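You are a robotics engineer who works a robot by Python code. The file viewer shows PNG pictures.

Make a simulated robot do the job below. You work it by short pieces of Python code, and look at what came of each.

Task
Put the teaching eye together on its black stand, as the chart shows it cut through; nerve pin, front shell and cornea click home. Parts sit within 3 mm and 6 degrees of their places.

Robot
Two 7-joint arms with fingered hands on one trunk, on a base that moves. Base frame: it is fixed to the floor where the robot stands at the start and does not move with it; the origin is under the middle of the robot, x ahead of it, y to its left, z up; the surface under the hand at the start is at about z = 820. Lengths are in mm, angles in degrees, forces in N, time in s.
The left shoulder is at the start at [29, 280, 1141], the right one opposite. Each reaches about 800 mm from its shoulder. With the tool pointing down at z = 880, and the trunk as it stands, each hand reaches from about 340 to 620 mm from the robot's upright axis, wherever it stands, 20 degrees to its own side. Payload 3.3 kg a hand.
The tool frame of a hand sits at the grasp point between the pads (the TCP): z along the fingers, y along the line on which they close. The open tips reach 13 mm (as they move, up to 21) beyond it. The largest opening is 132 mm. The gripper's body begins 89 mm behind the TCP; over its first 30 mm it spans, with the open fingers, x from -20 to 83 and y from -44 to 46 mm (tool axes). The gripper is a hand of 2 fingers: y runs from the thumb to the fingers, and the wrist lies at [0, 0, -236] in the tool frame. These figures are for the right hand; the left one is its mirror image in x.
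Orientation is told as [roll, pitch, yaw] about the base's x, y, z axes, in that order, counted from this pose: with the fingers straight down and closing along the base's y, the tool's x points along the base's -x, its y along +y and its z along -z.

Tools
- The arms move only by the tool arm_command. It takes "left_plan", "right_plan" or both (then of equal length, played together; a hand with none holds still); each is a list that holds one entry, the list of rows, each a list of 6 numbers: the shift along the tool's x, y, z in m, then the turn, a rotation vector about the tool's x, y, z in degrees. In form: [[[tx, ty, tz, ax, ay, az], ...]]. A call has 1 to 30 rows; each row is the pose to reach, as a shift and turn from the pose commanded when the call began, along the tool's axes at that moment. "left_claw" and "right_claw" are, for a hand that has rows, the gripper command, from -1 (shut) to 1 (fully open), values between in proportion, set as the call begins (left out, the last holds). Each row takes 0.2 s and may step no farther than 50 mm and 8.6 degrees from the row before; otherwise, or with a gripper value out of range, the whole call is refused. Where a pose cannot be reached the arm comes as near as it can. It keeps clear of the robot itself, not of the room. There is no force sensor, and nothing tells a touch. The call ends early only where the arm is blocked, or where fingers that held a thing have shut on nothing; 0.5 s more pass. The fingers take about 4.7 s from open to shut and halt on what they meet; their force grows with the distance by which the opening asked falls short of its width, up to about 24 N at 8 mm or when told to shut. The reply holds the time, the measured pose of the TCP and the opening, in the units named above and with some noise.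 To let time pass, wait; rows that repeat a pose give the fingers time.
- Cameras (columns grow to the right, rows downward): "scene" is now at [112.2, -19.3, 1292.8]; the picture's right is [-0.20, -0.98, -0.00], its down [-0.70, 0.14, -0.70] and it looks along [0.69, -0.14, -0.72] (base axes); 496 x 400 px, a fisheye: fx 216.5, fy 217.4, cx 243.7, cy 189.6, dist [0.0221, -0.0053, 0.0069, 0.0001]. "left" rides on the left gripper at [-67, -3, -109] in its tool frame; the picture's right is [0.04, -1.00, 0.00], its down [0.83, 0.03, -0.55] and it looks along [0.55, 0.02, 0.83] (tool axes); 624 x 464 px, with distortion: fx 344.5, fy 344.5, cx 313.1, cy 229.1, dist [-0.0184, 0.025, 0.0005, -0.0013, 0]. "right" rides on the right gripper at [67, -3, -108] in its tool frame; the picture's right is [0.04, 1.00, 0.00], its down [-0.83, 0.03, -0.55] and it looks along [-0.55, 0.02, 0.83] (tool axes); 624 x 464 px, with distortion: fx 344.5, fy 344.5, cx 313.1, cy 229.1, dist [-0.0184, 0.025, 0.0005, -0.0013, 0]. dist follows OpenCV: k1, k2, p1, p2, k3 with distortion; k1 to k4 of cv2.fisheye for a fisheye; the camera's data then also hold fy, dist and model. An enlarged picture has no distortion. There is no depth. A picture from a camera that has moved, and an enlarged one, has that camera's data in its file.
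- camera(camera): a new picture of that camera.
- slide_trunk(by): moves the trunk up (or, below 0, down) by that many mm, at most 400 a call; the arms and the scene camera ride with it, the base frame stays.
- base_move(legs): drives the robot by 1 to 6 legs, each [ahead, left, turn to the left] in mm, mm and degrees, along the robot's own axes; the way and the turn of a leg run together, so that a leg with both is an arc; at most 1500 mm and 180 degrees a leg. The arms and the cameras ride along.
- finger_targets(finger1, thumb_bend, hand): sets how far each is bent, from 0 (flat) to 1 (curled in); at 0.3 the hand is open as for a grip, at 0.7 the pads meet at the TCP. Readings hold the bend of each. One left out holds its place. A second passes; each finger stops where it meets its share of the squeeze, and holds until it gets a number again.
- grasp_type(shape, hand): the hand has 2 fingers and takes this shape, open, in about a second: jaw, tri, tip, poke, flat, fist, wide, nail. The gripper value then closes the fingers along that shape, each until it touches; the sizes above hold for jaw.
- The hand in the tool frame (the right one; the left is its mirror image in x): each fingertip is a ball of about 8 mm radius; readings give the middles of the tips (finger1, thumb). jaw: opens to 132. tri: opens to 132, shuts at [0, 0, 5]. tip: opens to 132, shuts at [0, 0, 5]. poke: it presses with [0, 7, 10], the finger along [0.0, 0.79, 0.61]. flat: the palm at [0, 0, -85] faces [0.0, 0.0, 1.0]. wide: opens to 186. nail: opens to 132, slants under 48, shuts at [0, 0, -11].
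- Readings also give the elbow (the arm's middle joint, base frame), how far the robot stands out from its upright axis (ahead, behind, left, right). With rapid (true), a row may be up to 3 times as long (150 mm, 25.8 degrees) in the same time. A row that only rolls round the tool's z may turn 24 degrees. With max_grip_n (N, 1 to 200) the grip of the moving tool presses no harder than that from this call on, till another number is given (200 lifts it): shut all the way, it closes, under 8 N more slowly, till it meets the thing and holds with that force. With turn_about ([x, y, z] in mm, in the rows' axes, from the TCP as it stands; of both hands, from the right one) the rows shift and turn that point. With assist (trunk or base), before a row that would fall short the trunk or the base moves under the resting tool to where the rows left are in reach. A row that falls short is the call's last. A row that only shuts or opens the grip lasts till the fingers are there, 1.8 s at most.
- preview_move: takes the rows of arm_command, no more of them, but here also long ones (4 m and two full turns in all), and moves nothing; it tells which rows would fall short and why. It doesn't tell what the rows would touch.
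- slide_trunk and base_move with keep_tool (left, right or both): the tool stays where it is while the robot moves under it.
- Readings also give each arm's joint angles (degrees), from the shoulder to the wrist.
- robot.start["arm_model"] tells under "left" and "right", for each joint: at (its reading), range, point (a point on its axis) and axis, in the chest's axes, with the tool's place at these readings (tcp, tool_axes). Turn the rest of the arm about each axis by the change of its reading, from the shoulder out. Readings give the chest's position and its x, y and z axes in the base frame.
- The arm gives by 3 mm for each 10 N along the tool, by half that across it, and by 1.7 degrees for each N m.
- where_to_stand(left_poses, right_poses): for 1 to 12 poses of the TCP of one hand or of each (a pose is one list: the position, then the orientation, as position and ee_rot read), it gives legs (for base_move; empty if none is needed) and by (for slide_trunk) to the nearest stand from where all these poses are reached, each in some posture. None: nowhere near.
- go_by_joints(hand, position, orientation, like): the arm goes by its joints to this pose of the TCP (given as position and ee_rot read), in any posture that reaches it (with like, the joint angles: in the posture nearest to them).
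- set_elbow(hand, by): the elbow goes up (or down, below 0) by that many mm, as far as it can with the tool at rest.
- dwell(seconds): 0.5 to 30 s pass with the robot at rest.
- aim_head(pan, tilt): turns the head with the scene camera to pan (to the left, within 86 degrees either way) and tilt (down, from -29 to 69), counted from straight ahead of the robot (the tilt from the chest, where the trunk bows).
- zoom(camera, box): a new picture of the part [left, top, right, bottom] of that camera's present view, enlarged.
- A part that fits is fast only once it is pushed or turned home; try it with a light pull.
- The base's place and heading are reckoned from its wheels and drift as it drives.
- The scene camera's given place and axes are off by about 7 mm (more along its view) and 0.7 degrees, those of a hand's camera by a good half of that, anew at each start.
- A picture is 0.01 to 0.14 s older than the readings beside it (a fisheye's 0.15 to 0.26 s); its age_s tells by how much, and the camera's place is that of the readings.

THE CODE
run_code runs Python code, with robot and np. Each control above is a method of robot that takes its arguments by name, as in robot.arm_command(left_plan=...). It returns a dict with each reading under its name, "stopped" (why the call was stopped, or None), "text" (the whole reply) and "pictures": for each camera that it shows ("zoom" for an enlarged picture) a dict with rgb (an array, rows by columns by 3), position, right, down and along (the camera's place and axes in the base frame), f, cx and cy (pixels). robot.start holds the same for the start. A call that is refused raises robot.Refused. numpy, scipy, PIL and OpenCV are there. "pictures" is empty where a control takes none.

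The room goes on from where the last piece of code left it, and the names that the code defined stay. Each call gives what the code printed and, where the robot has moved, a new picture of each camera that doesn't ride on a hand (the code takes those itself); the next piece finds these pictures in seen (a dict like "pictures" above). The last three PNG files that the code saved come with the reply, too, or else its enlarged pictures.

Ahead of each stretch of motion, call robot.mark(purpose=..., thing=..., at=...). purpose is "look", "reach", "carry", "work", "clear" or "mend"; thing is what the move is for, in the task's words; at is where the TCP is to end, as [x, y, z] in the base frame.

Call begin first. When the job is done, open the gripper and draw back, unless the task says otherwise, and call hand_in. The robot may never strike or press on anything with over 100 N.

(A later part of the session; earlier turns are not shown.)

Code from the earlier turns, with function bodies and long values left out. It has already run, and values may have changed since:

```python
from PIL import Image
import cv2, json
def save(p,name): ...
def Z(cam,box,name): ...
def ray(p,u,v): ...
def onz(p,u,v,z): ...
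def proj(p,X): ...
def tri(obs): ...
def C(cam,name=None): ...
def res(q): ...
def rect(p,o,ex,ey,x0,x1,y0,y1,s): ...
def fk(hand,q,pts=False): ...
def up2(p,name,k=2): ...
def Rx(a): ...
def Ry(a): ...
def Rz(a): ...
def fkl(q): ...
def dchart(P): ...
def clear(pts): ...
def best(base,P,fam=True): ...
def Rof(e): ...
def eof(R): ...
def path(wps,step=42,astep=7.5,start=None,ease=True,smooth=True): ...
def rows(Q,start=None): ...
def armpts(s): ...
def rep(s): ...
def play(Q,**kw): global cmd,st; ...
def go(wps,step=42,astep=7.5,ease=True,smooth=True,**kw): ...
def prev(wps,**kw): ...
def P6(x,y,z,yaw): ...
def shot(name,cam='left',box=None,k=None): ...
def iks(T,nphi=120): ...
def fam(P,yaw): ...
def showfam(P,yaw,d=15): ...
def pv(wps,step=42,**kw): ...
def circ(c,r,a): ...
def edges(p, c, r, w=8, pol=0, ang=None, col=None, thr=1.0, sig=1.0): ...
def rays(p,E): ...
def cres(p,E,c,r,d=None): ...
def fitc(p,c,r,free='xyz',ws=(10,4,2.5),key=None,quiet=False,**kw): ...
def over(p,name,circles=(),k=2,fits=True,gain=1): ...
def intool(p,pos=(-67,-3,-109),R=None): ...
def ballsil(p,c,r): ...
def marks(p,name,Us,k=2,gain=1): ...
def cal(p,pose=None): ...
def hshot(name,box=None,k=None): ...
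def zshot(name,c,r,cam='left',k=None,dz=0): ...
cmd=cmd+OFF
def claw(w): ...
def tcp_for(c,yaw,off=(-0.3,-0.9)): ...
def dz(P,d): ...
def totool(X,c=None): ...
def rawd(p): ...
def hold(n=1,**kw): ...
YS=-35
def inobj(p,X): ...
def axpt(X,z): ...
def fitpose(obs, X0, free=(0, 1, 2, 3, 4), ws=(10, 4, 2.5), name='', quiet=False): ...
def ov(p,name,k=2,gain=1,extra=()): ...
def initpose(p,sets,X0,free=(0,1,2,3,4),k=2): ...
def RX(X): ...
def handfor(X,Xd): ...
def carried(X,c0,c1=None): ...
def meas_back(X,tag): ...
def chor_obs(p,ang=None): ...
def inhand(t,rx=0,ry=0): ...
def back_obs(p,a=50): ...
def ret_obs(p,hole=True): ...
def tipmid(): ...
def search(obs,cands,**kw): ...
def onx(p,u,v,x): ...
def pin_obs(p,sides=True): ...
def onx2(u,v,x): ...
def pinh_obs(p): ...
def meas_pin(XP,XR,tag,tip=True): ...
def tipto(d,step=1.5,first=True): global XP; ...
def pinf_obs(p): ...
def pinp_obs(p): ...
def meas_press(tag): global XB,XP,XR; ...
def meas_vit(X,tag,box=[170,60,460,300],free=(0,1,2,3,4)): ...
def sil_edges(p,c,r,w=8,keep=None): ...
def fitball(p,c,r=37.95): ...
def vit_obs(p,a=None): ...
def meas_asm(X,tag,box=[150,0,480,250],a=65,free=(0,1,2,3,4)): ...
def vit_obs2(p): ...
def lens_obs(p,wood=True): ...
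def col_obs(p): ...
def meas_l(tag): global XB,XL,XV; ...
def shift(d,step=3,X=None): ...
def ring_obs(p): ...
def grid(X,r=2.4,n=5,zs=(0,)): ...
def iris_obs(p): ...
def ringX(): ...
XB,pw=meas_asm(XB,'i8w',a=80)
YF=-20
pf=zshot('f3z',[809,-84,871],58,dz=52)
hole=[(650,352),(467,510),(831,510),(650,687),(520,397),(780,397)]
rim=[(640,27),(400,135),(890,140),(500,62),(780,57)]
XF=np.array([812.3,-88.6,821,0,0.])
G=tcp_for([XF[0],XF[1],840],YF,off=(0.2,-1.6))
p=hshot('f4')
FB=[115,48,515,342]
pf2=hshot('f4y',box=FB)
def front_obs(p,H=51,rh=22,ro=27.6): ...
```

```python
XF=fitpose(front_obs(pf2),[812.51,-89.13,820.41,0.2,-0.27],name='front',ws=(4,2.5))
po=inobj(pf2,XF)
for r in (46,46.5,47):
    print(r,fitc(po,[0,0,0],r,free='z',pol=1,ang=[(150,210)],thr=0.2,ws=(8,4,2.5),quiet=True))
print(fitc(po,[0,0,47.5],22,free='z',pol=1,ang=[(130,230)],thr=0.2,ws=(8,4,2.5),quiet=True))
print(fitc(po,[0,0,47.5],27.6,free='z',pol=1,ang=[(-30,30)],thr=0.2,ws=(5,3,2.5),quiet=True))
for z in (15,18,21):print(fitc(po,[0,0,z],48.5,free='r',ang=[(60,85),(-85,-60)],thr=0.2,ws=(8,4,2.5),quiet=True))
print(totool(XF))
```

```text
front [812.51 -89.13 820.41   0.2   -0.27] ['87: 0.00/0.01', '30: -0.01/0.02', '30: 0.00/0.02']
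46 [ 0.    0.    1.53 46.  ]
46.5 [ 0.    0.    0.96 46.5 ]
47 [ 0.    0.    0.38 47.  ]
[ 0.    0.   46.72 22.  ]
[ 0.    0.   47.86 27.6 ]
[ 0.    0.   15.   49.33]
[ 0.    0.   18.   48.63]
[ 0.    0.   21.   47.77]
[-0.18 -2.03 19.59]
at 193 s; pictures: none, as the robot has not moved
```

```python
HF=50.3
def front_obs(p): return [(p,HF,22,dict(pol=1,ang=[(-60,60),(110,250)])),(p,HF,27.6,dict(col=[-1,0.5,0],ang=[(135,225)])),(p,0,50,dict(ang=[(-45,45)],thr=0.3))]
XF=fitpose(front_obs(pf2),XF+[0,0,.7,0,0],name='front',ws=(4,2.5))
G=tcp_for([XF[0],XF[1],XF[2]+15.5],YF,off=(0.15,-1.4))
go([G],step=3)
pf2=hshot('f5',box=FB)
XF=search(front_obs(pf2),grid(XF,r=1,n=3,zs=(-.7,0,.7)),name='front',ws=(5,3,2.5));t=totool(XF);print(t)
if abs(t[0]-0.15)<0.6 and abs(t[1]+1.4)<1.2 and 14.8<t[2]<16.5:
    hold(1,left_claw=claw(98),max_grip_n=8)
    hold(1,left_claw=-1,max_grip_n=6)
    pf2=hshot('f6',box=FB)
    XF=search(front_obs(pf2),grid(XF,r=2,n=5),name='front',ws=(5,3,2.5));t=totool(XF);print(t)
ov(pf2,'o1.png',gain=1.6)
```

```text
front [812.57 -89.16 821.15   0.18  -0.31] ['87: 0.00/0.02', '30: -0.01/0.01', '30: -0.00/0.03']
t 194.4 stop None pos [813.9, -89.4, 835.2] [0.0, 0.0, -20.2] d [ 0.71 -1.5  -1.45  0.    0.   -0.2 ] 
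  gap 108.0 [0.37, 0.38] [[-0.4, 63.2, 5.9], [-0.2, -63.7, 5.0]] q [67.9, 58.9, -125.6, 43.2, -39.0, 26.8, -141.4] elb [637.9, -47.0, 1261.7] chest [111.4, -182.1, 1341.2] clr 164
   ["left joints allow a turn about the tool's z of: [40.0, -340.0]"]
front [812.69 -88.9  820.81   0.17  -0.28] ['87: 0.00/0.01', '14: -0.02/0.02', '30: -0.01/0.02']
[ 0.13 -1.11 15.84]
t 195.7 stop None pos [813.9, -89.4, 835.2] [0.0, 0.0, -20.2] d [ 0.71 -1.5  -1.45  0.    0.   -0.2 ] 
  gap 95.7 [0.41, 0.41] [[-0.4, 55.9, 4.5], [0.7, -56.7, 3.8]] q [67.9, 58.9, -125.6, 43.2, -39.0, 26.7, -141.4] elb [637.9, -47.0, 1261.7] chest [111.4, -182.0, 1341.2] clr 164
   ["left joints allow a turn about the tool's z of: [40.0, -340.0]"]
t 196.6 stop None pos [813.8, -89.4, 835.5] [0.0, 0.0, -20.2] d [ 0.61 -1.5  -1.15  0.    0.   -0.2 ] 
  gap 92.7 [0.42, 0.42] [[-0.1, 54.0, 5.2], [-0.4, -54.2, 4.3]] q [67.9, 58.9, -125.6, 43.2, -39.0, 26.8, -141.4] elb [637.9, -47.0, 1261.7] chest [111.3, -182.0, 1341.2] clr 164
   ["left joints allow a turn about the tool's z of: [40.0, -340.0]"]
front [812.73 -88.87 820.37   0.25  -0.28] ['87: 0.00/0.01', '16: -0.02/0.02', '30: 0.00/0.03']
[ 0.1  -1.07 16.29]
at 197 s; pictures: scene, o1.png
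```

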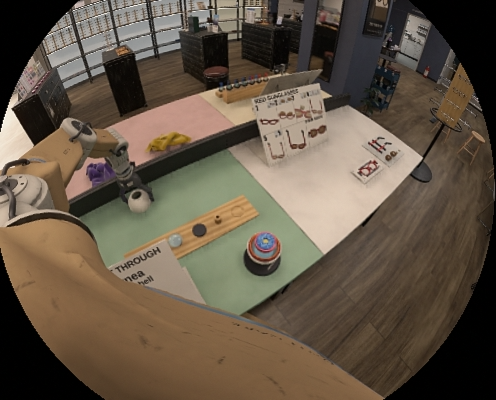

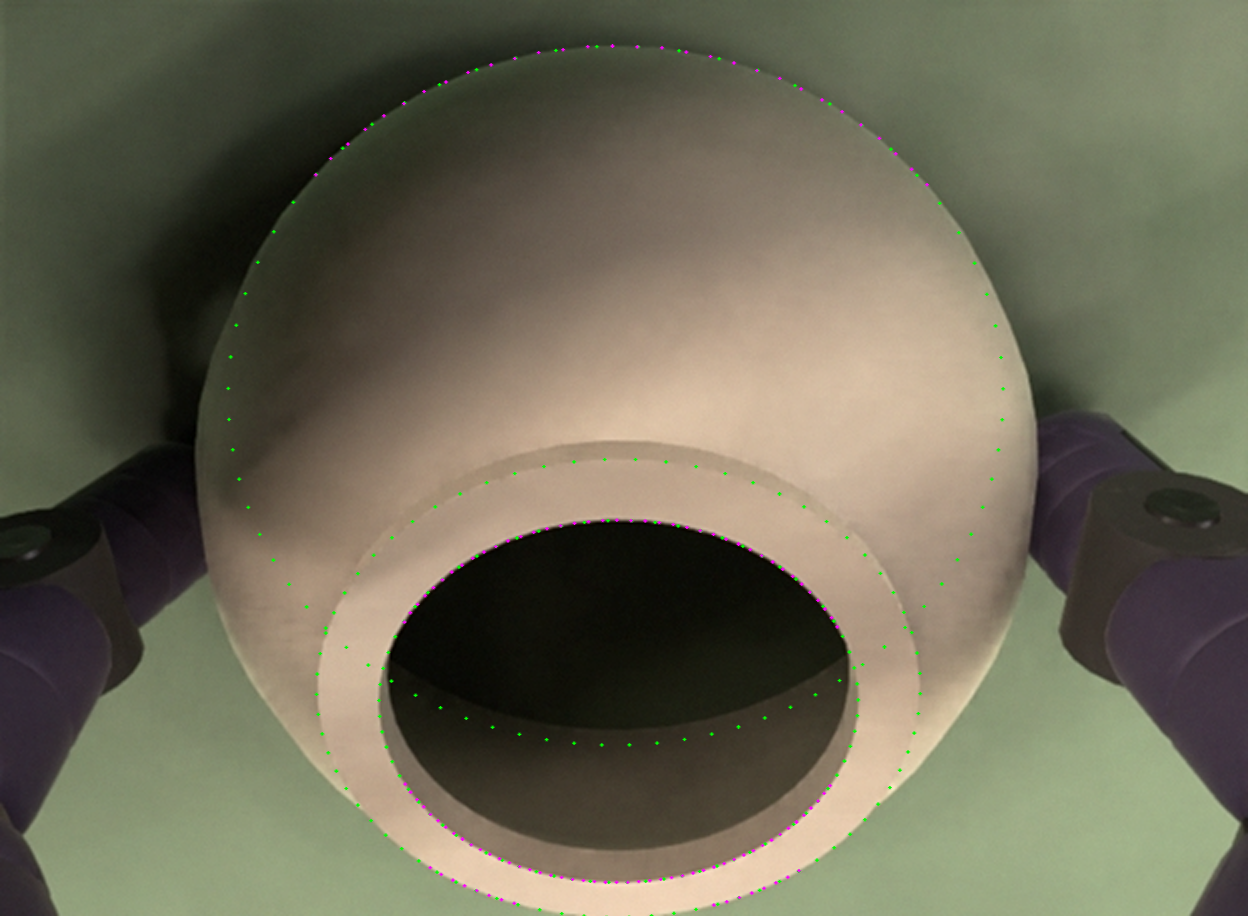

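```python
FB=[107,48,523,354]
robot.mark(purpose='carry',thing='front shell',at=[394.,-406.,927.])
def meas_front(tag,r=1.0):
    global XF,pf2
    pf2=hshot(tag,box=FB)
    XF=search(front_obs(pf2),grid(XF,r=r,n=3,zs=(-1.5,-.7,0,.7)),name='front',ws=(5,3,2.5));t=totool(XF);print(t);ov(pf2,'o1.png',gain=1.4);return t
c0=cmd.copy();go([cmd+np.r_[-1,-1,8,0,0,0],cmd+np.r_[-6,-5,18,0,0,0]],step=6);XF=carried(XF,c0)
t1=meas_front('f7')
```

```text
t 198.0 stop None pos [807.5, -94.2, 852.5] [0.0, 0.0, -20.2] d [ 0.31 -1.3  -2.15  0.    0.   -0.2 ] 
  gap 92.0 [0.42, 0.42] [[-0.1, 54.0, 5.2], [-0.4, -54.2, 4.3]] q [73.2, 62.5, -125.2, 50.7, -42.9, 22.1, -141.9] elb [642.0, -34.6, 1282.4] chest [111.4, -182.0, 1341.2] clr 173
   ["left joints allow a turn about the tool's z of: [40.0, -360.0]"]
front [806.83 -93.8  838.24   0.1   -0.51] ['87: 0.00/0.01', '30: -0.02/0.02', '30: -0.01/0.03']
[ 0.03 -0.98 16.41]
at 198 s; pictures: scene, o1.png
```

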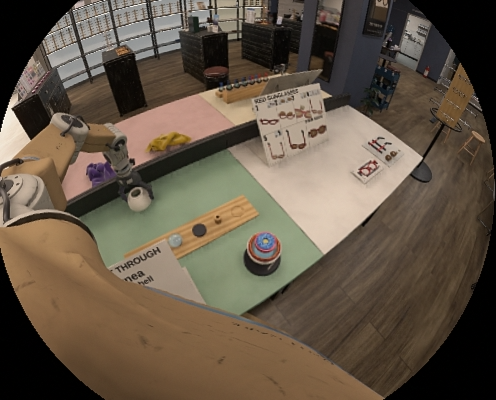

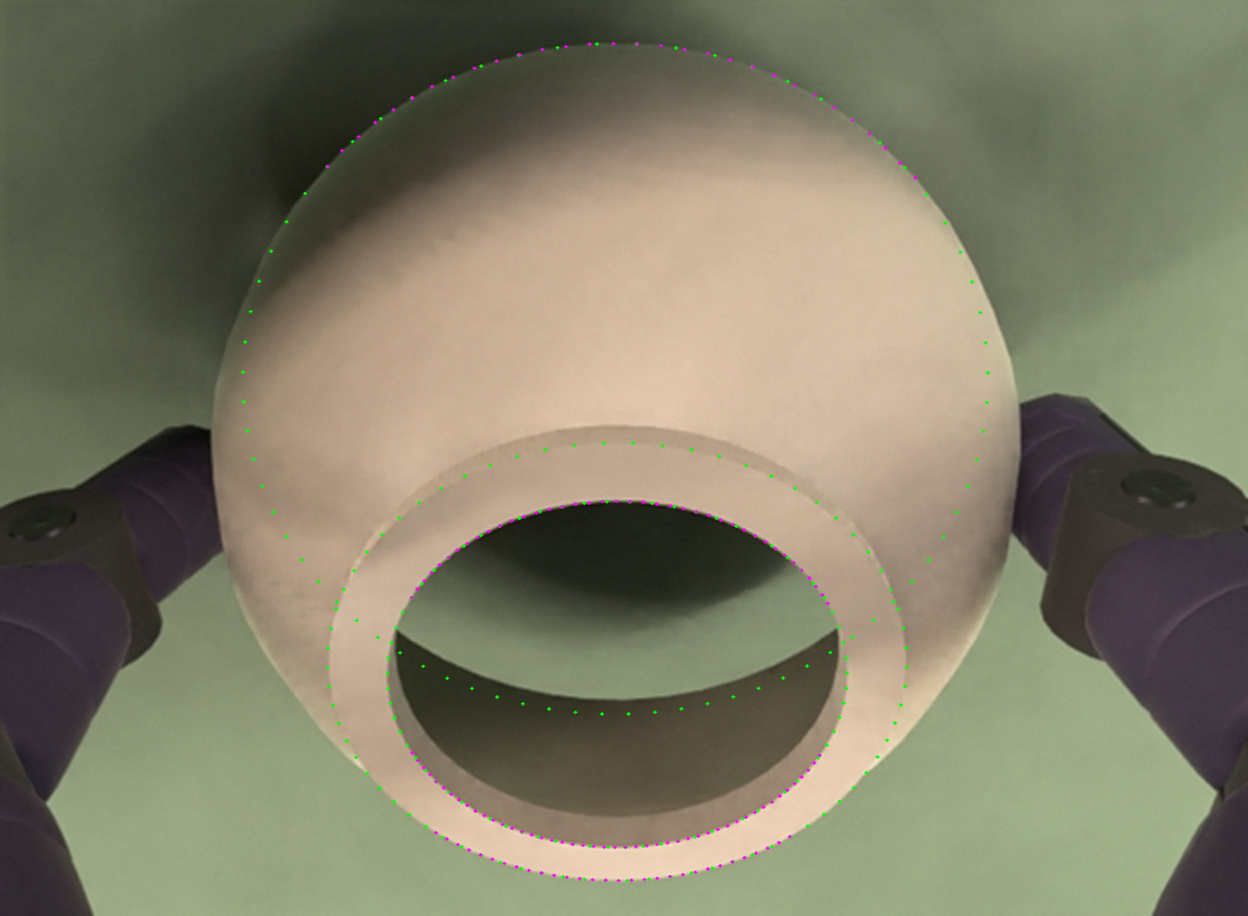

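```python
def gentle(wps,n,**kw):
    Q=np.vstack([cmd,path(wps,step=1,astep=0.3,ease=False)]);w=np.sin(np.pi*(np.arange(n)+.5)/n)**0.8;u=np.cumsum(w)/w.sum()*(len(Q)-1)
    return play(np.stack([np.interp(u,np.arange(len(Q)),Q[:,i]) for i in range(6)],1),**kw)
G=tcp_for([393.1,-407.6,981],YS,off=t1[:2])
W1=P6(700,-182,885,-23);wps=[P6(590,-268,935,-27),P6(480,-345,978,-32),P6(430,-381,982,-34),G]
print(pv([W1]+wps))
c0=cmd.copy();gentle([W1],8);XF=carried(XF,c0)
t2=meas_front('f8')
if np.linalg.norm(t2-t1)<0.4 and np.hypot(*XF[3:])<1.5:
    c0=cmd.copy();gentle(wps,17);XF=carried(XF,c0)
    t3=meas_front('f9')
    p=hshot('f9w',box=[150,0,480,250]);Image.fromarray(cv2.resize(p['rgb'],None,fx=2,fy=2,interpolation=cv2.INTER_CUBIC)).save('o2.png')
```

```text
ok
t 200.1 stop None pos [700.3, -182.1, 884.8] [0.1, -0.1, -23.0] d [ 0.3 -0.1 -0.2  0.1 -0.1  0. ] 
  gap 92.0 [0.42, 0.42] [[-0.1, 54.0, 5.2], [-0.4, -54.2, 4.3]] q [82.3, 66.0, -117.7, 87.9, -54.9, -2.2, -123.4] elb [647.9, -25.2, 1310.2] chest [111.1, -182.2, 1341.2] clr 185
   ["left joints allow a turn about the tool's z of: [50.0, -300.0]"]
front [ 699.59 -182.9   868.62    0.07   -0.47] ['87: -0.00/0.01', '25: -0.02/0.04', '30: -0.00/0.03']
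[ 0.03 -0.99 16.38]
t 203.9 stop None pos [392.1, -408.7, 981.8] [0.1, 0.0, -34.9] d [-1.58 -1.88  0.8   0.1   0.    0.1 ] 
  gap 92.1 [0.42, 0.42] [[-0.1, 54.0, 5.2], [-0.4, -54.2, 4.3]] q [95.4, 9.4, -111.8, 100.5, -68.4, 1.3, -66.9] elb [530.9, -278.7, 1365.0] chest [110.6, -184.7, 1345.6] clr 189
   ["left joints allow a turn about the tool's z of: [110.0, -240.0]"]
front [ 393.12 -407.62  964.62   -0.06   -0.54] ['87: -0.00/0.02', '30: -0.01/0.01', '30: -0.00/0.05']
[-0.   -0.98 16.38]
at 204 s; pictures: scene, o1.png, o2.png
```

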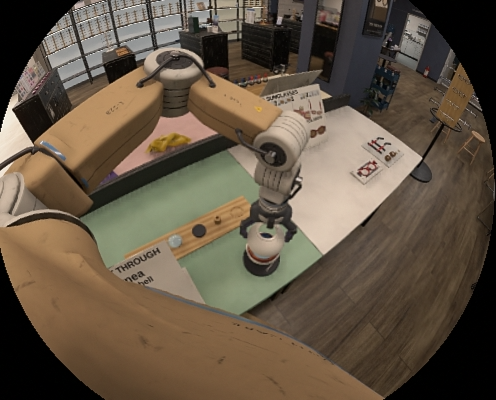

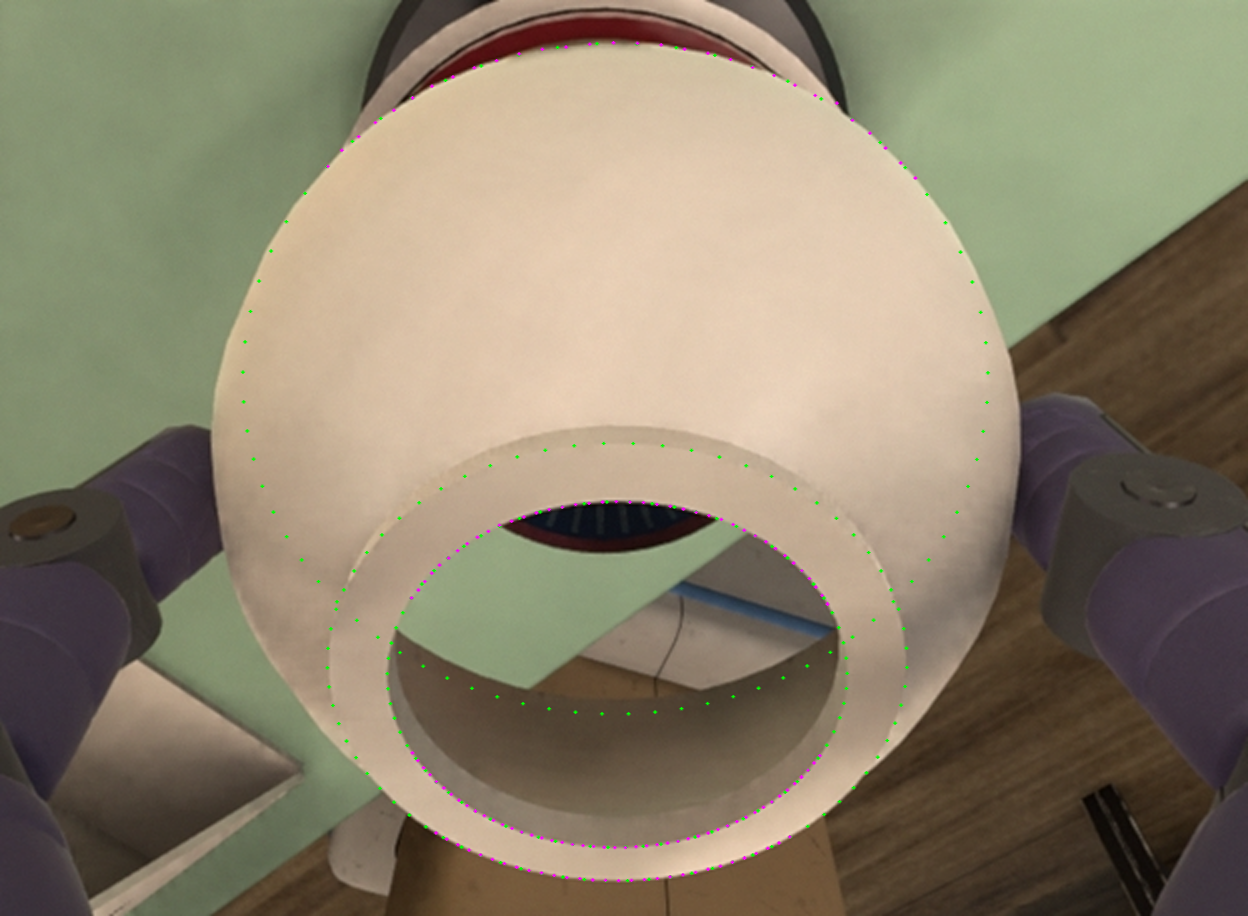

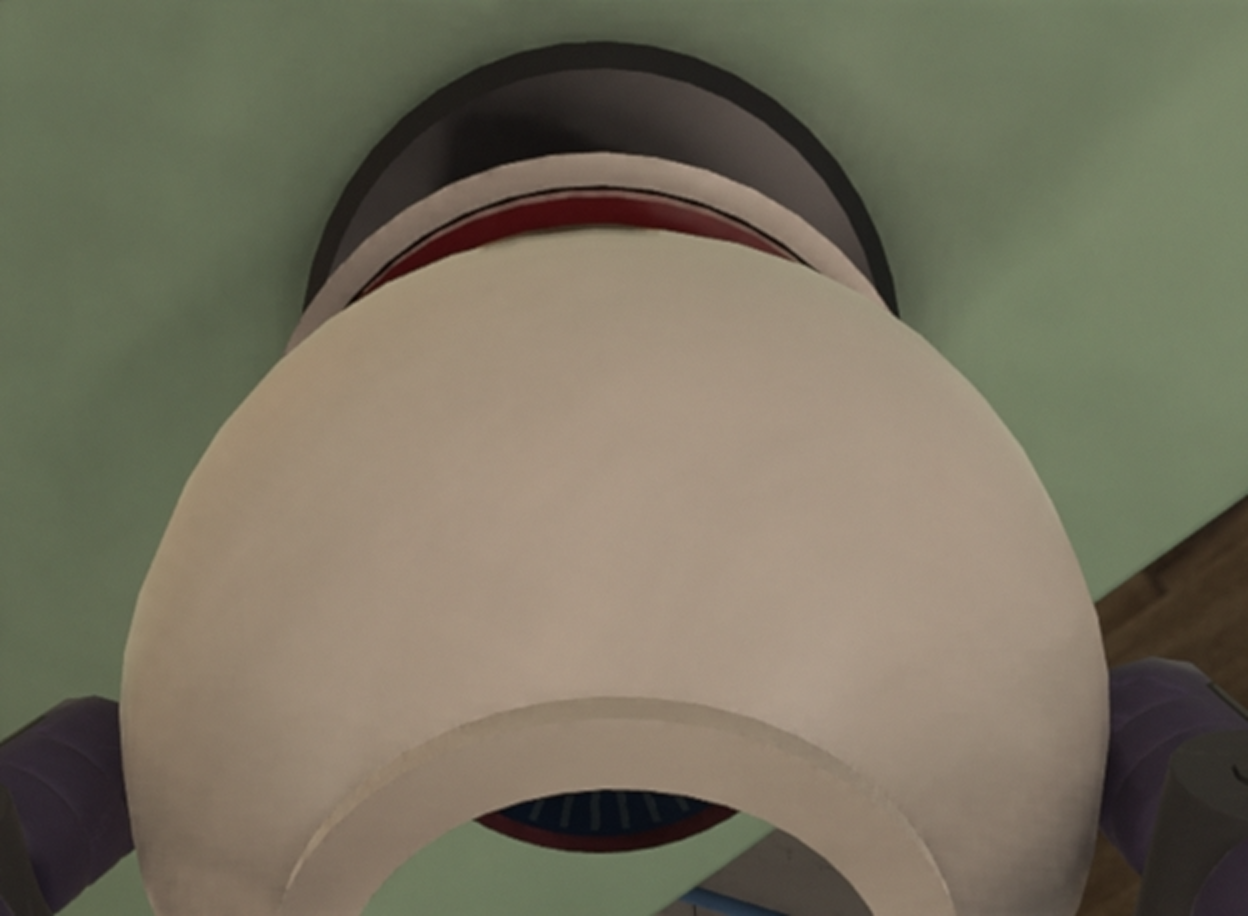

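```python
def meas_asm2(tag,a=50,free=(0,1,2,3,4),ring=True):
    global XB,pw
    pw=hshot(tag,box=[130,0,500,272])
    obs=[(pw,0,50,dict(col=[-1,0,0],ang=[(-a,a)]))]+back_obs(pw)[1:]
    XB=fitpose(obs[1:],XB,free=(0,1),name='back',ws=(10,5,2.5),quiet=True)
    if ring: obs+=[(pw,39.2,29.33,dict(col=[0,1,0],ang=[(160,200)],thr=0.3))]
    XB=fitpose(obs,XB,free=free,name='back',ws=(3.5,2.5,2));ov(pw,'o2.png',gain=1.3)
meas_asm2('f9v')
print(axpt(XB,XF[2]-XB[2])-XF[:3],XB[3:]-XF[3:])
```

```text
back [ 395.64 -406.63  910.44    0.25   -0.36] ['34: -0.01/0.03', '32: 0.03/0.05', '20: -0.03/0.03', '14: 0.00/0.02']
[ 2.18  0.76 -0.  ] [0.31 0.19]
at 204 s; pictures: o2.png
```

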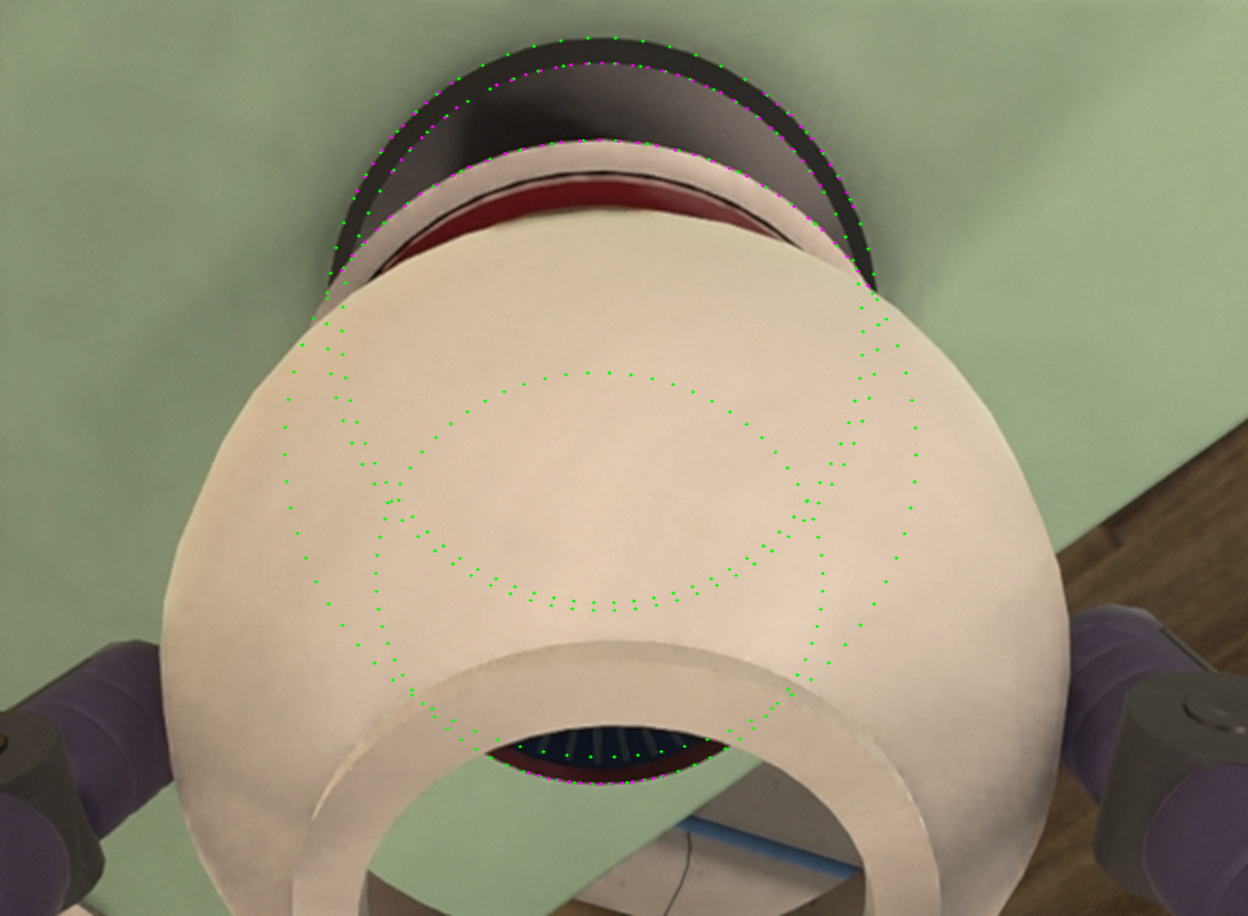

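```python
T=axpt(XB,9.0);d=T-XF[:3];d[:2]*=0.8;print(d)
XF=shift(d,step=9,X=XF)
t=meas_front('f10')
meas_asm2('f10v',a=35,free=(0,1,2))
print(XF[2]-XB[2],axpt(XB,XF[2]-XB[2])-XF[:3],XB[3:]-XF[3:])
```

```text
[  1.97   0.76 -45.18]
t 206.4 stop None pos [395.2, -406.7, 935.1] [0.0, 0.2, -34.8] d [-0.46 -0.65 -0.72  0.    0.2   0.2 ] 
  gap 92.1 [0.42, 0.42] [[-0.1, 54.0, 5.2], [-0.4, -54.2, 4.3]] q [89.6, 8.8, -115.4, 95.8, -64.5, -3.2, -70.8] elb [529.1, -279.4, 1329.6] chest [110.7, -184.6, 1345.6] clr 182
   ["left joints allow a turn about the tool's z of: [110.0, -250.0]"]
front [ 395.11 -407.01  919.51   -0.2    -0.46] ['87: -0.01/0.02', '30: 0.02/0.03', '30: 0.01/0.05']
[-0.1  -1.1  16.32]
back [ 393.12 -407.41  910.57    0.25   -0.36] ['14: 0.04/0.08', '26: 0.02/0.04', '20: -0.03/0.05']
8.93647379456695 [-2.04 -0.43 -0.  ] [0.45 0.1 ]
at 206 s; pictures: scene, o1.png, o2.png
```

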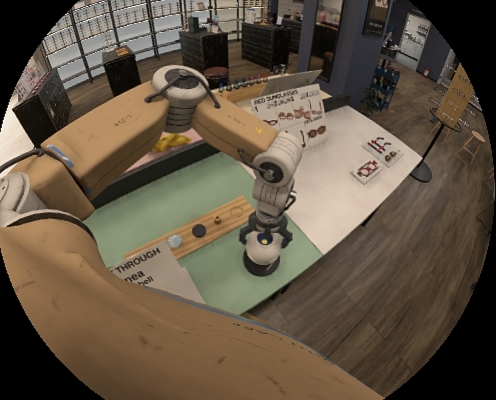

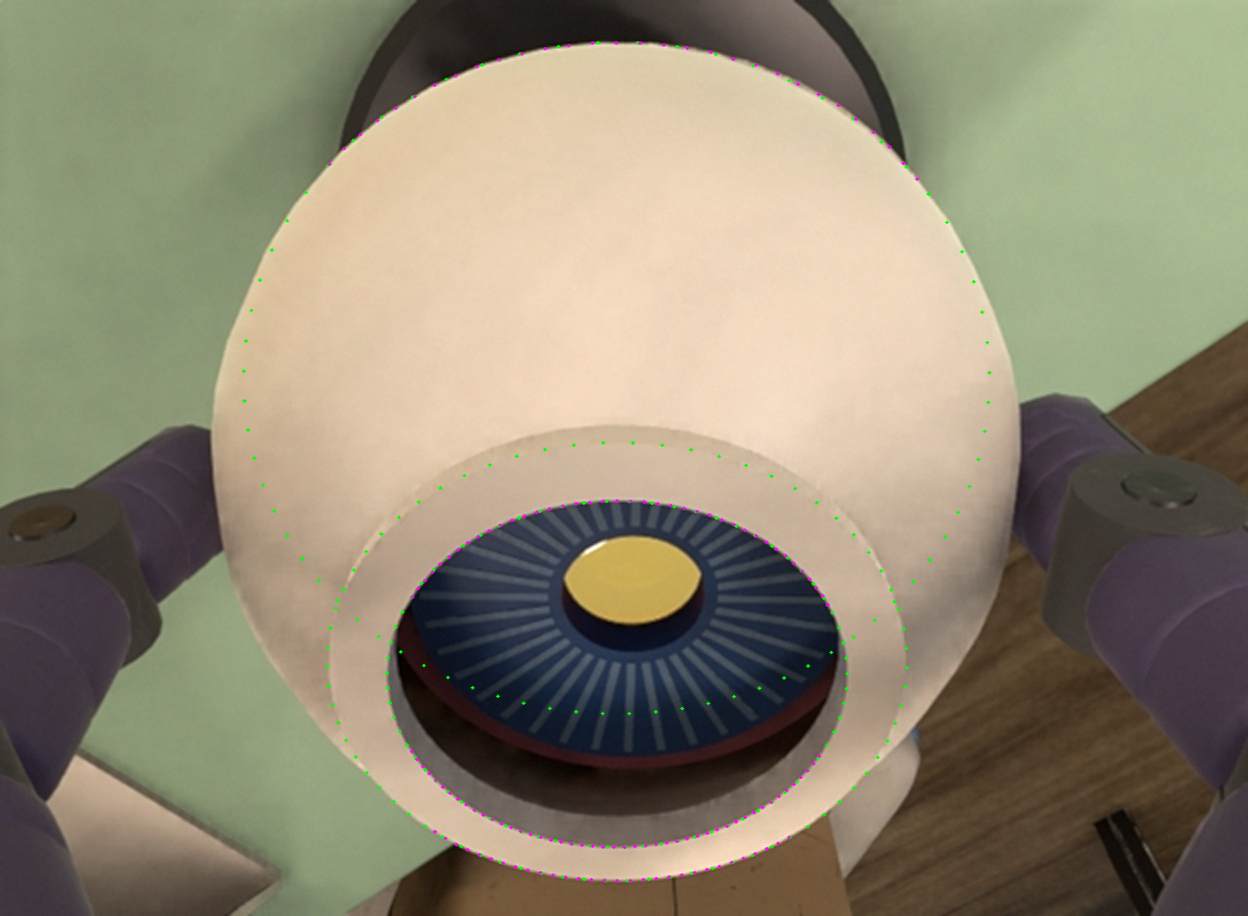

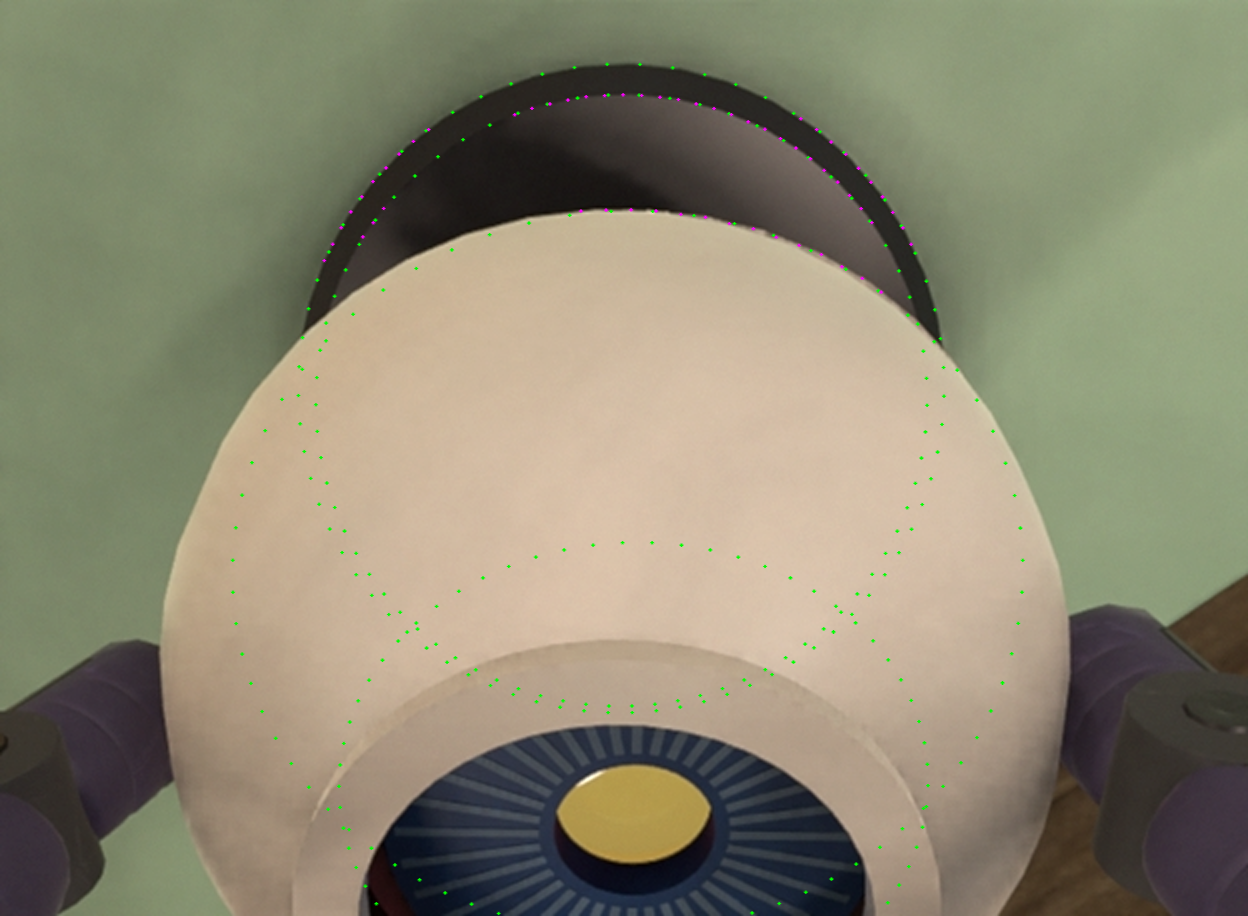

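```python
DI=np.array([-0.15,0.18,0])
def meas_asm3(tag,free=(0,1,2,3,4),new=True):
    global XB,pw
    if new: pw=hshot(tag,box=[130,0,500,272])
    q=dict(pf2);q['position']=pf2['position']-DI;q['ov']={}
    so=back_obs(pw)[1:]
    io=[(q,41.5,7.94,dict(col=[-1,0,0],ang=[(-65,65)])),(q,41.5,7.94,dict(col=[0,1,1],ang=[(120,240)],thr=0.3,wmax=3)),(q,36,7.94,dict(col=[-1,0,0],ang=[(125,235)]))]
    XB=fitpose(so,XB,free=(0,1),name='back',ws=(10,5,2.5),quiet=True)
    XB=fitpose(io+so,XB,free=free,name='back',ws=(6,3,2));ov(pw,'o2.png',gain=1.3)
    pf2['ov']['back']=q['ov']['back'];ov(pf2,'o1.png',gain=1.3)
    h=XF[2]-XB[2];e=axpt(XB,h)-XF[:3];print('h',h,'e',e,'tilt',XB[3:]-XF[3:]);return h,e
h,e=meas_asm3('',new=False)
```

```text
back [ 393.44 -407.7   911.5     0.47   -0.12] ['44: -0.00/0.02', '40: -0.07/0.07', '37: 0.12/0.12', '26: 0.03/0.03', '20: -0.05/0.05']
h 8.009434438504854 e [-1.68 -0.76 -0.  ] tilt [0.66 0.34]
at 206 s; pictures: o2.png, o1.png
```

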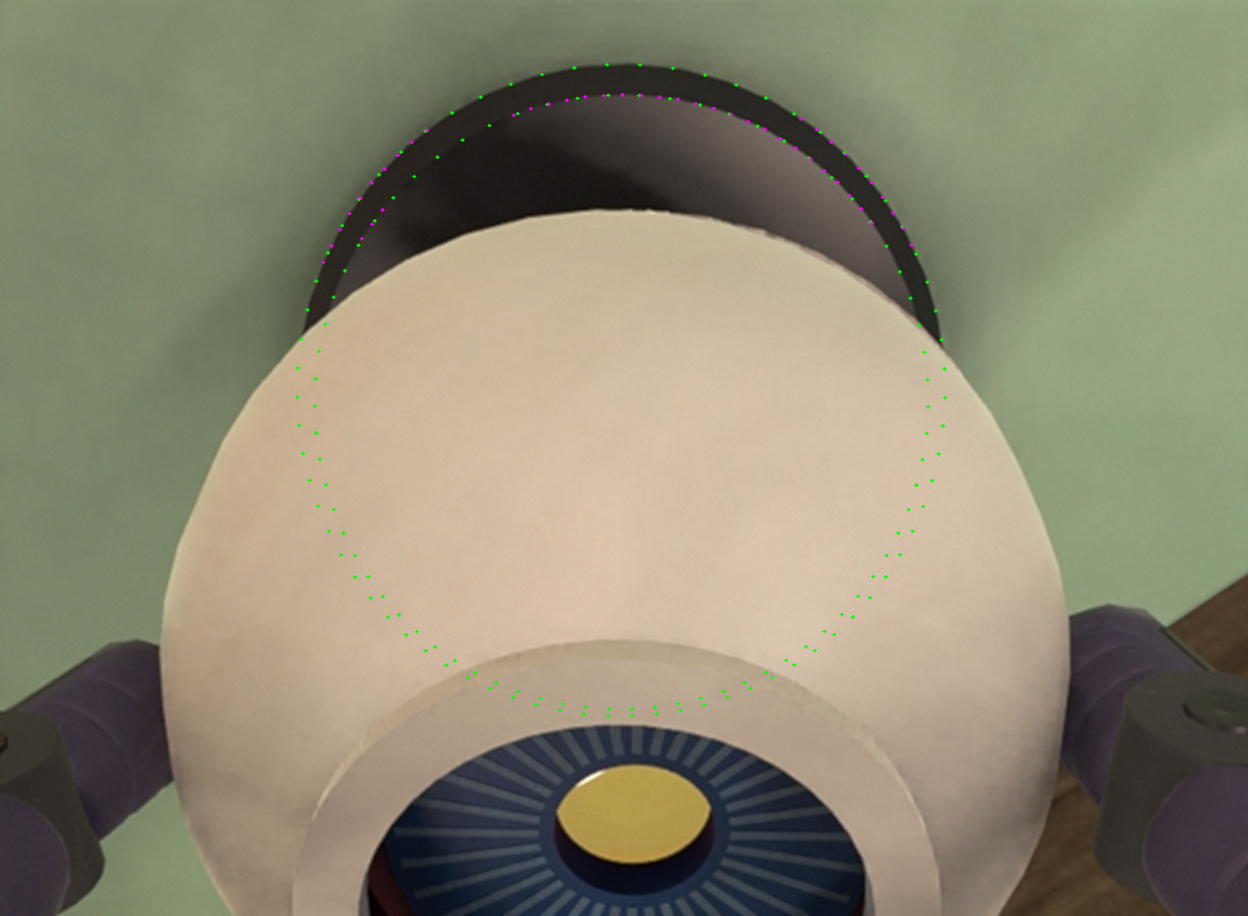

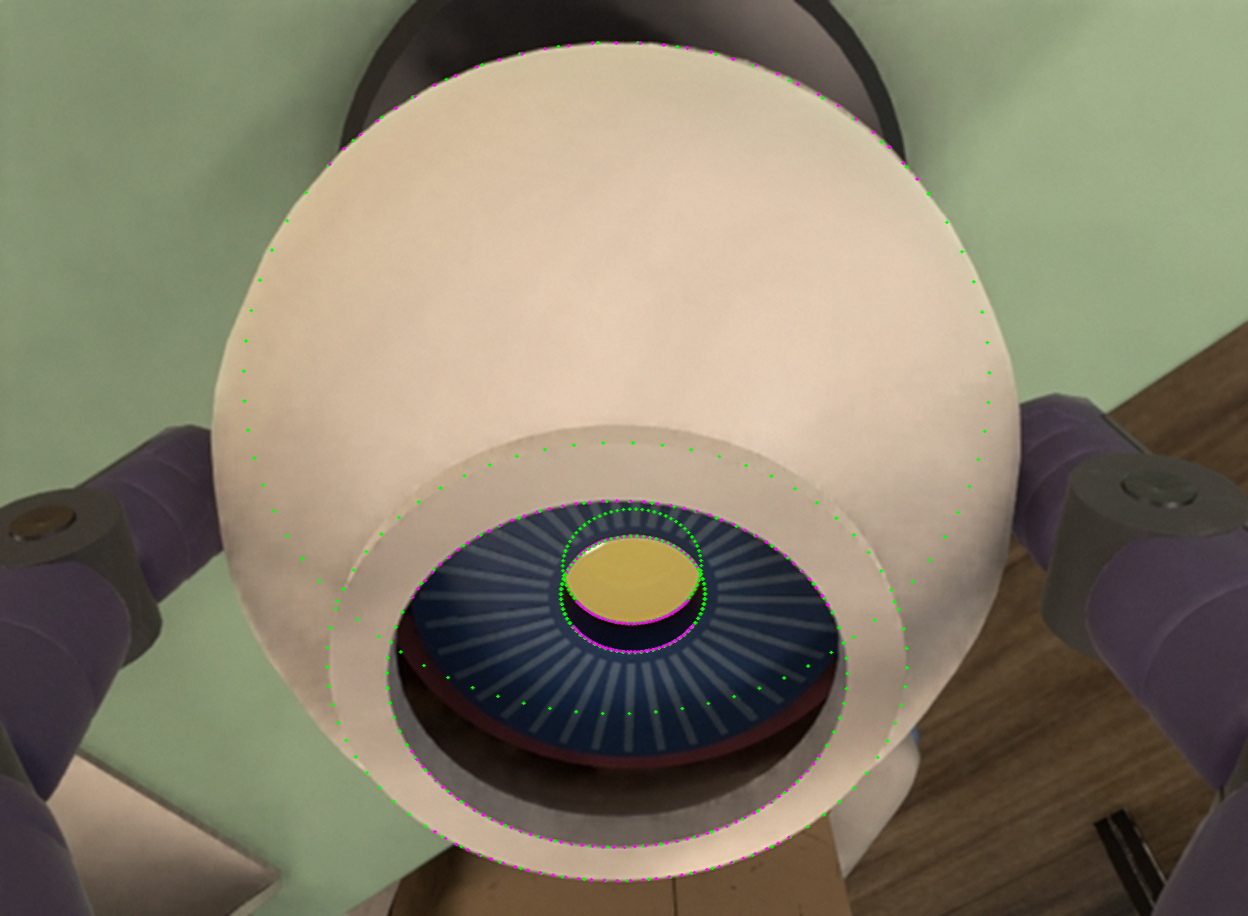

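```python
def meas_asm3(tag,free=(0,1,2,3,4),new=True,a=45):
    global XB,pw
    if new: pw=hshot(tag,box=[130,0,500,272])
    q=dict(pf2);q['position']=pf2['position']-DI;q['ov']={}
    so=back_obs(pw)[1:]
    io=[(q,41.5,7.94,dict(col=[-1,0,0],ang=[(-65,65)])),(q,41.5,7.94,dict(col=[0,1,1],ang=[(120,240)],thr=0.3,wmax=3))]+([(q,41.5,24.8,dict(col=[1,-0.5,-1],ang=[(180-a,180+a)],thr=0.3,wmax=4))] if a else [])
    XB=fitpose(so,XB,free=(0,1),name='back',ws=(10,5,2.5),quiet=True)
    XB=fitpose(io+so,XB,free=free,name='back',ws=(6,3,2));ov(pw,'o2.png',gain=1.3)
    pf2['ov']['back']=q['ov']['back'];ov(pf2,'o1.png',gain=1.3)
    h=XF[2]-XB[2];e=axpt(XB,h)-XF[:3];print('h',h,'e',e,'tilt',XB[3:]-XF[3:]);return h,e
h,e=meas_asm3('',new=False)
XF=inhand([0,-0.98,16.38],-0.06,-0.54)
Xd=np.r_[XF[:3]+0.85*(axpt(XB,8.0)-XF[:3]),XB[3:]]
G=handfor(XF,Xd);print(G-cmd)
c0=cmd.copy();go([G],step=1.5);XF=carried(XF,c0)
t=meas_front('f11');h,e=meas_asm3('f11v')
```

```text
back [ 393.3  -407.61  911.09    0.4    -0.22] ['44: 0.01/0.02', '40: 0.01/0.01', '30: -0.01/0.02', '26: 0.03/0.03', '20: -0.03/0.04']
h 8.412234466732912 e [-1.84 -0.66 -0.  ] tilt [0.6  0.24]
[-1.46 -0.82 -0.3   0.19  0.53  0.  ]
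t 207.2 stop None pos [395.2, -407.8, 935.4] [0.1, 0.6, -34.8] d [ 1.   -0.93 -0.13 -0.09  0.07  0.2 ] 
  gap 92.1 [0.42, 0.42] [[-0.1, 54.0, 5.2], [-0.4, -54.2, 4.3]] q [89.5, 8.5, -115.3, 95.0, -64.5, -2.4, -71.3] elb [525.3, -281.8, 1331.9] chest [110.5, -184.7, 1345.6] clr 183
   ["left joints allow a turn about the tool's z of: [110.0, -250.0]"]
front [ 393.54 -407.59  919.15    0.33   -0.24] ['87: -0.01/0.02', '30: 0.01/0.02', '25: 0.00/0.05']
[-0.02 -1.02 16.38]
back [ 393.65 -407.42  911.15    0.55   -0.21] ['44: 0.00/0.02', '40: 0.01/0.02', '30: -0.00/0.03', '27: 0.02/0.03', '20: -0.04/0.04']
h 7.995186596238682 e [ 0.08  0.09 -0.  ] tilt [0.22 0.03]
at 207 s; pictures: scene, o2.png, o1.png
```

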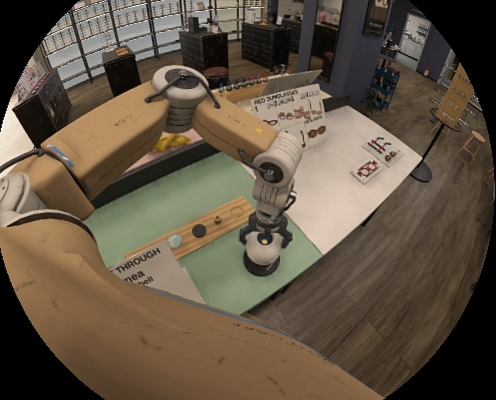

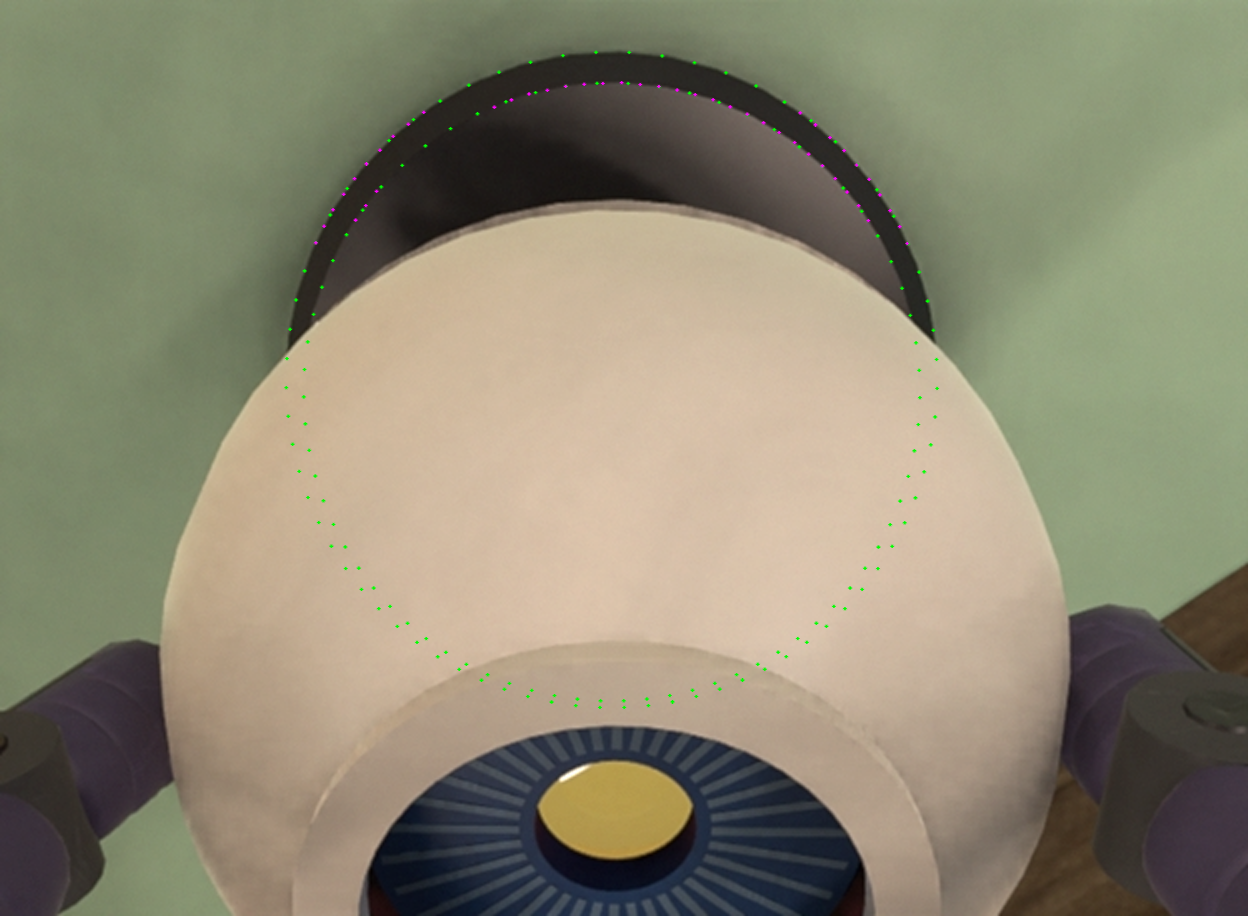

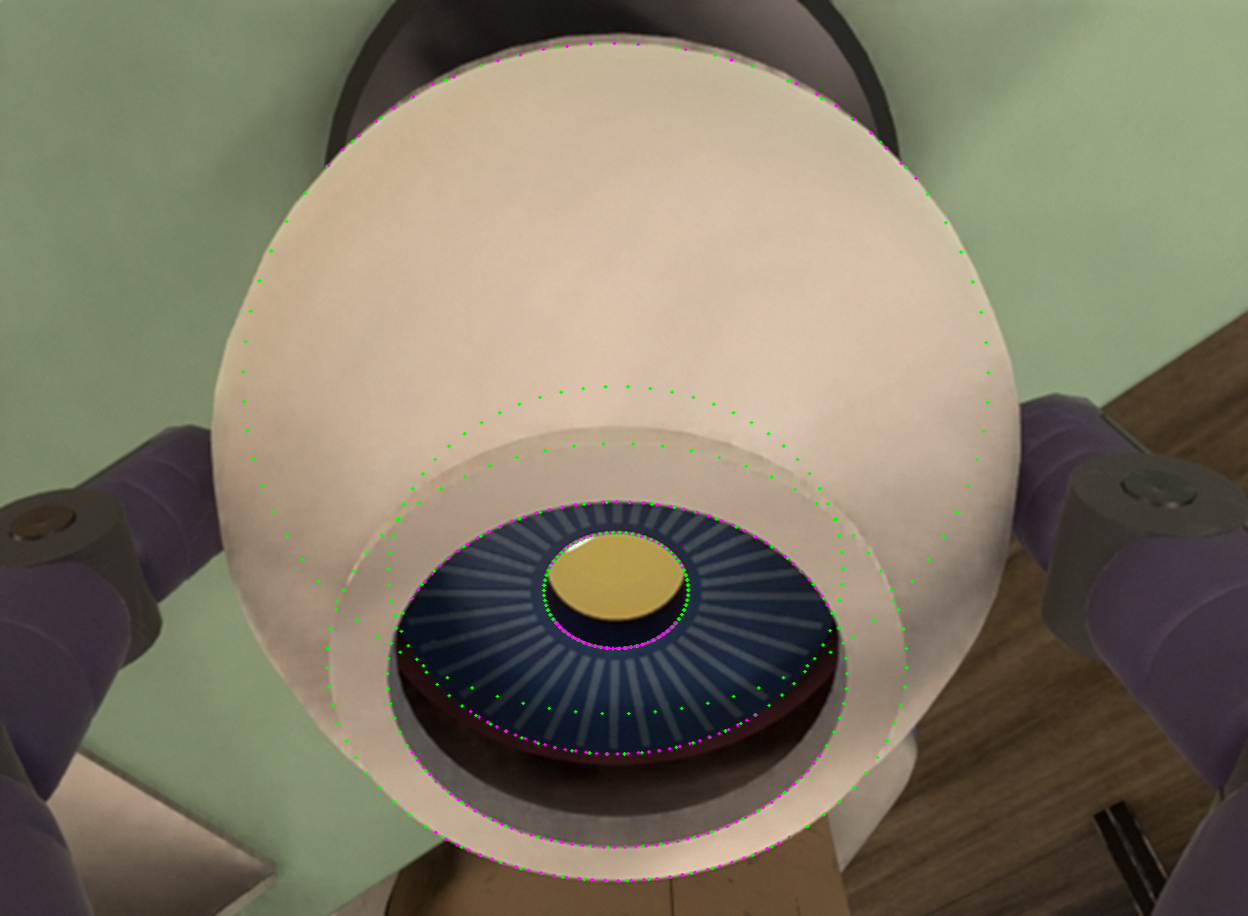

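```python
XF=shift(np.array([0,0,-8.0]),step=2.5,X=XF)
t=meas_front('f12');h,e=meas_asm3('f12v',a=30)
ps=zshot('f12s',[393,-407,962],62,cam='scene',dz=70);Image.fromarray(cv2.resize(ps['rgb'],None,fx=2,fy=2,interpolation=cv2.INTER_CUBIC)).save('o2.png')
```

```text
t 208.3 stop None pos [395.1, -408.4, 927.5] [0.1, 0.6, -34.8] d [ 0.9  -1.53 -0.03 -0.09  0.07  0.2 ] 
  gap 92.1 [0.42, 0.42] [[-0.1, 54.0, 5.2], [-0.4, -54.2, 4.3]] q [88.6, 8.2, -115.8, 93.9, -63.9, -2.9, -72.0] elb [527.2, -281.8, 1327.2] chest [110.6, -184.6, 1345.7] clr 183
   ["left joints allow a turn about the tool's z of: [110.0, -250.0]"]
front [ 393.71 -407.5   911.54    0.24   -0.43] ['87: -0.01/0.02', '30: 0.00/0.01', '30: 0.01/0.03']
[-0.11 -0.85 15.98]
back [ 393.7  -407.    909.88    0.5    -0.32] ['44: 0.01/0.01', '40: 0.02/0.02', '20: -0.02/0.03', '25: 0.02/0.03', '20: -0.03/0.04']
h 1.6597233546093548 e [-0.02  0.49 -0.  ] tilt [0.25 0.1 ]
at 208 s; pictures: scene, o1.png, o2.png
```

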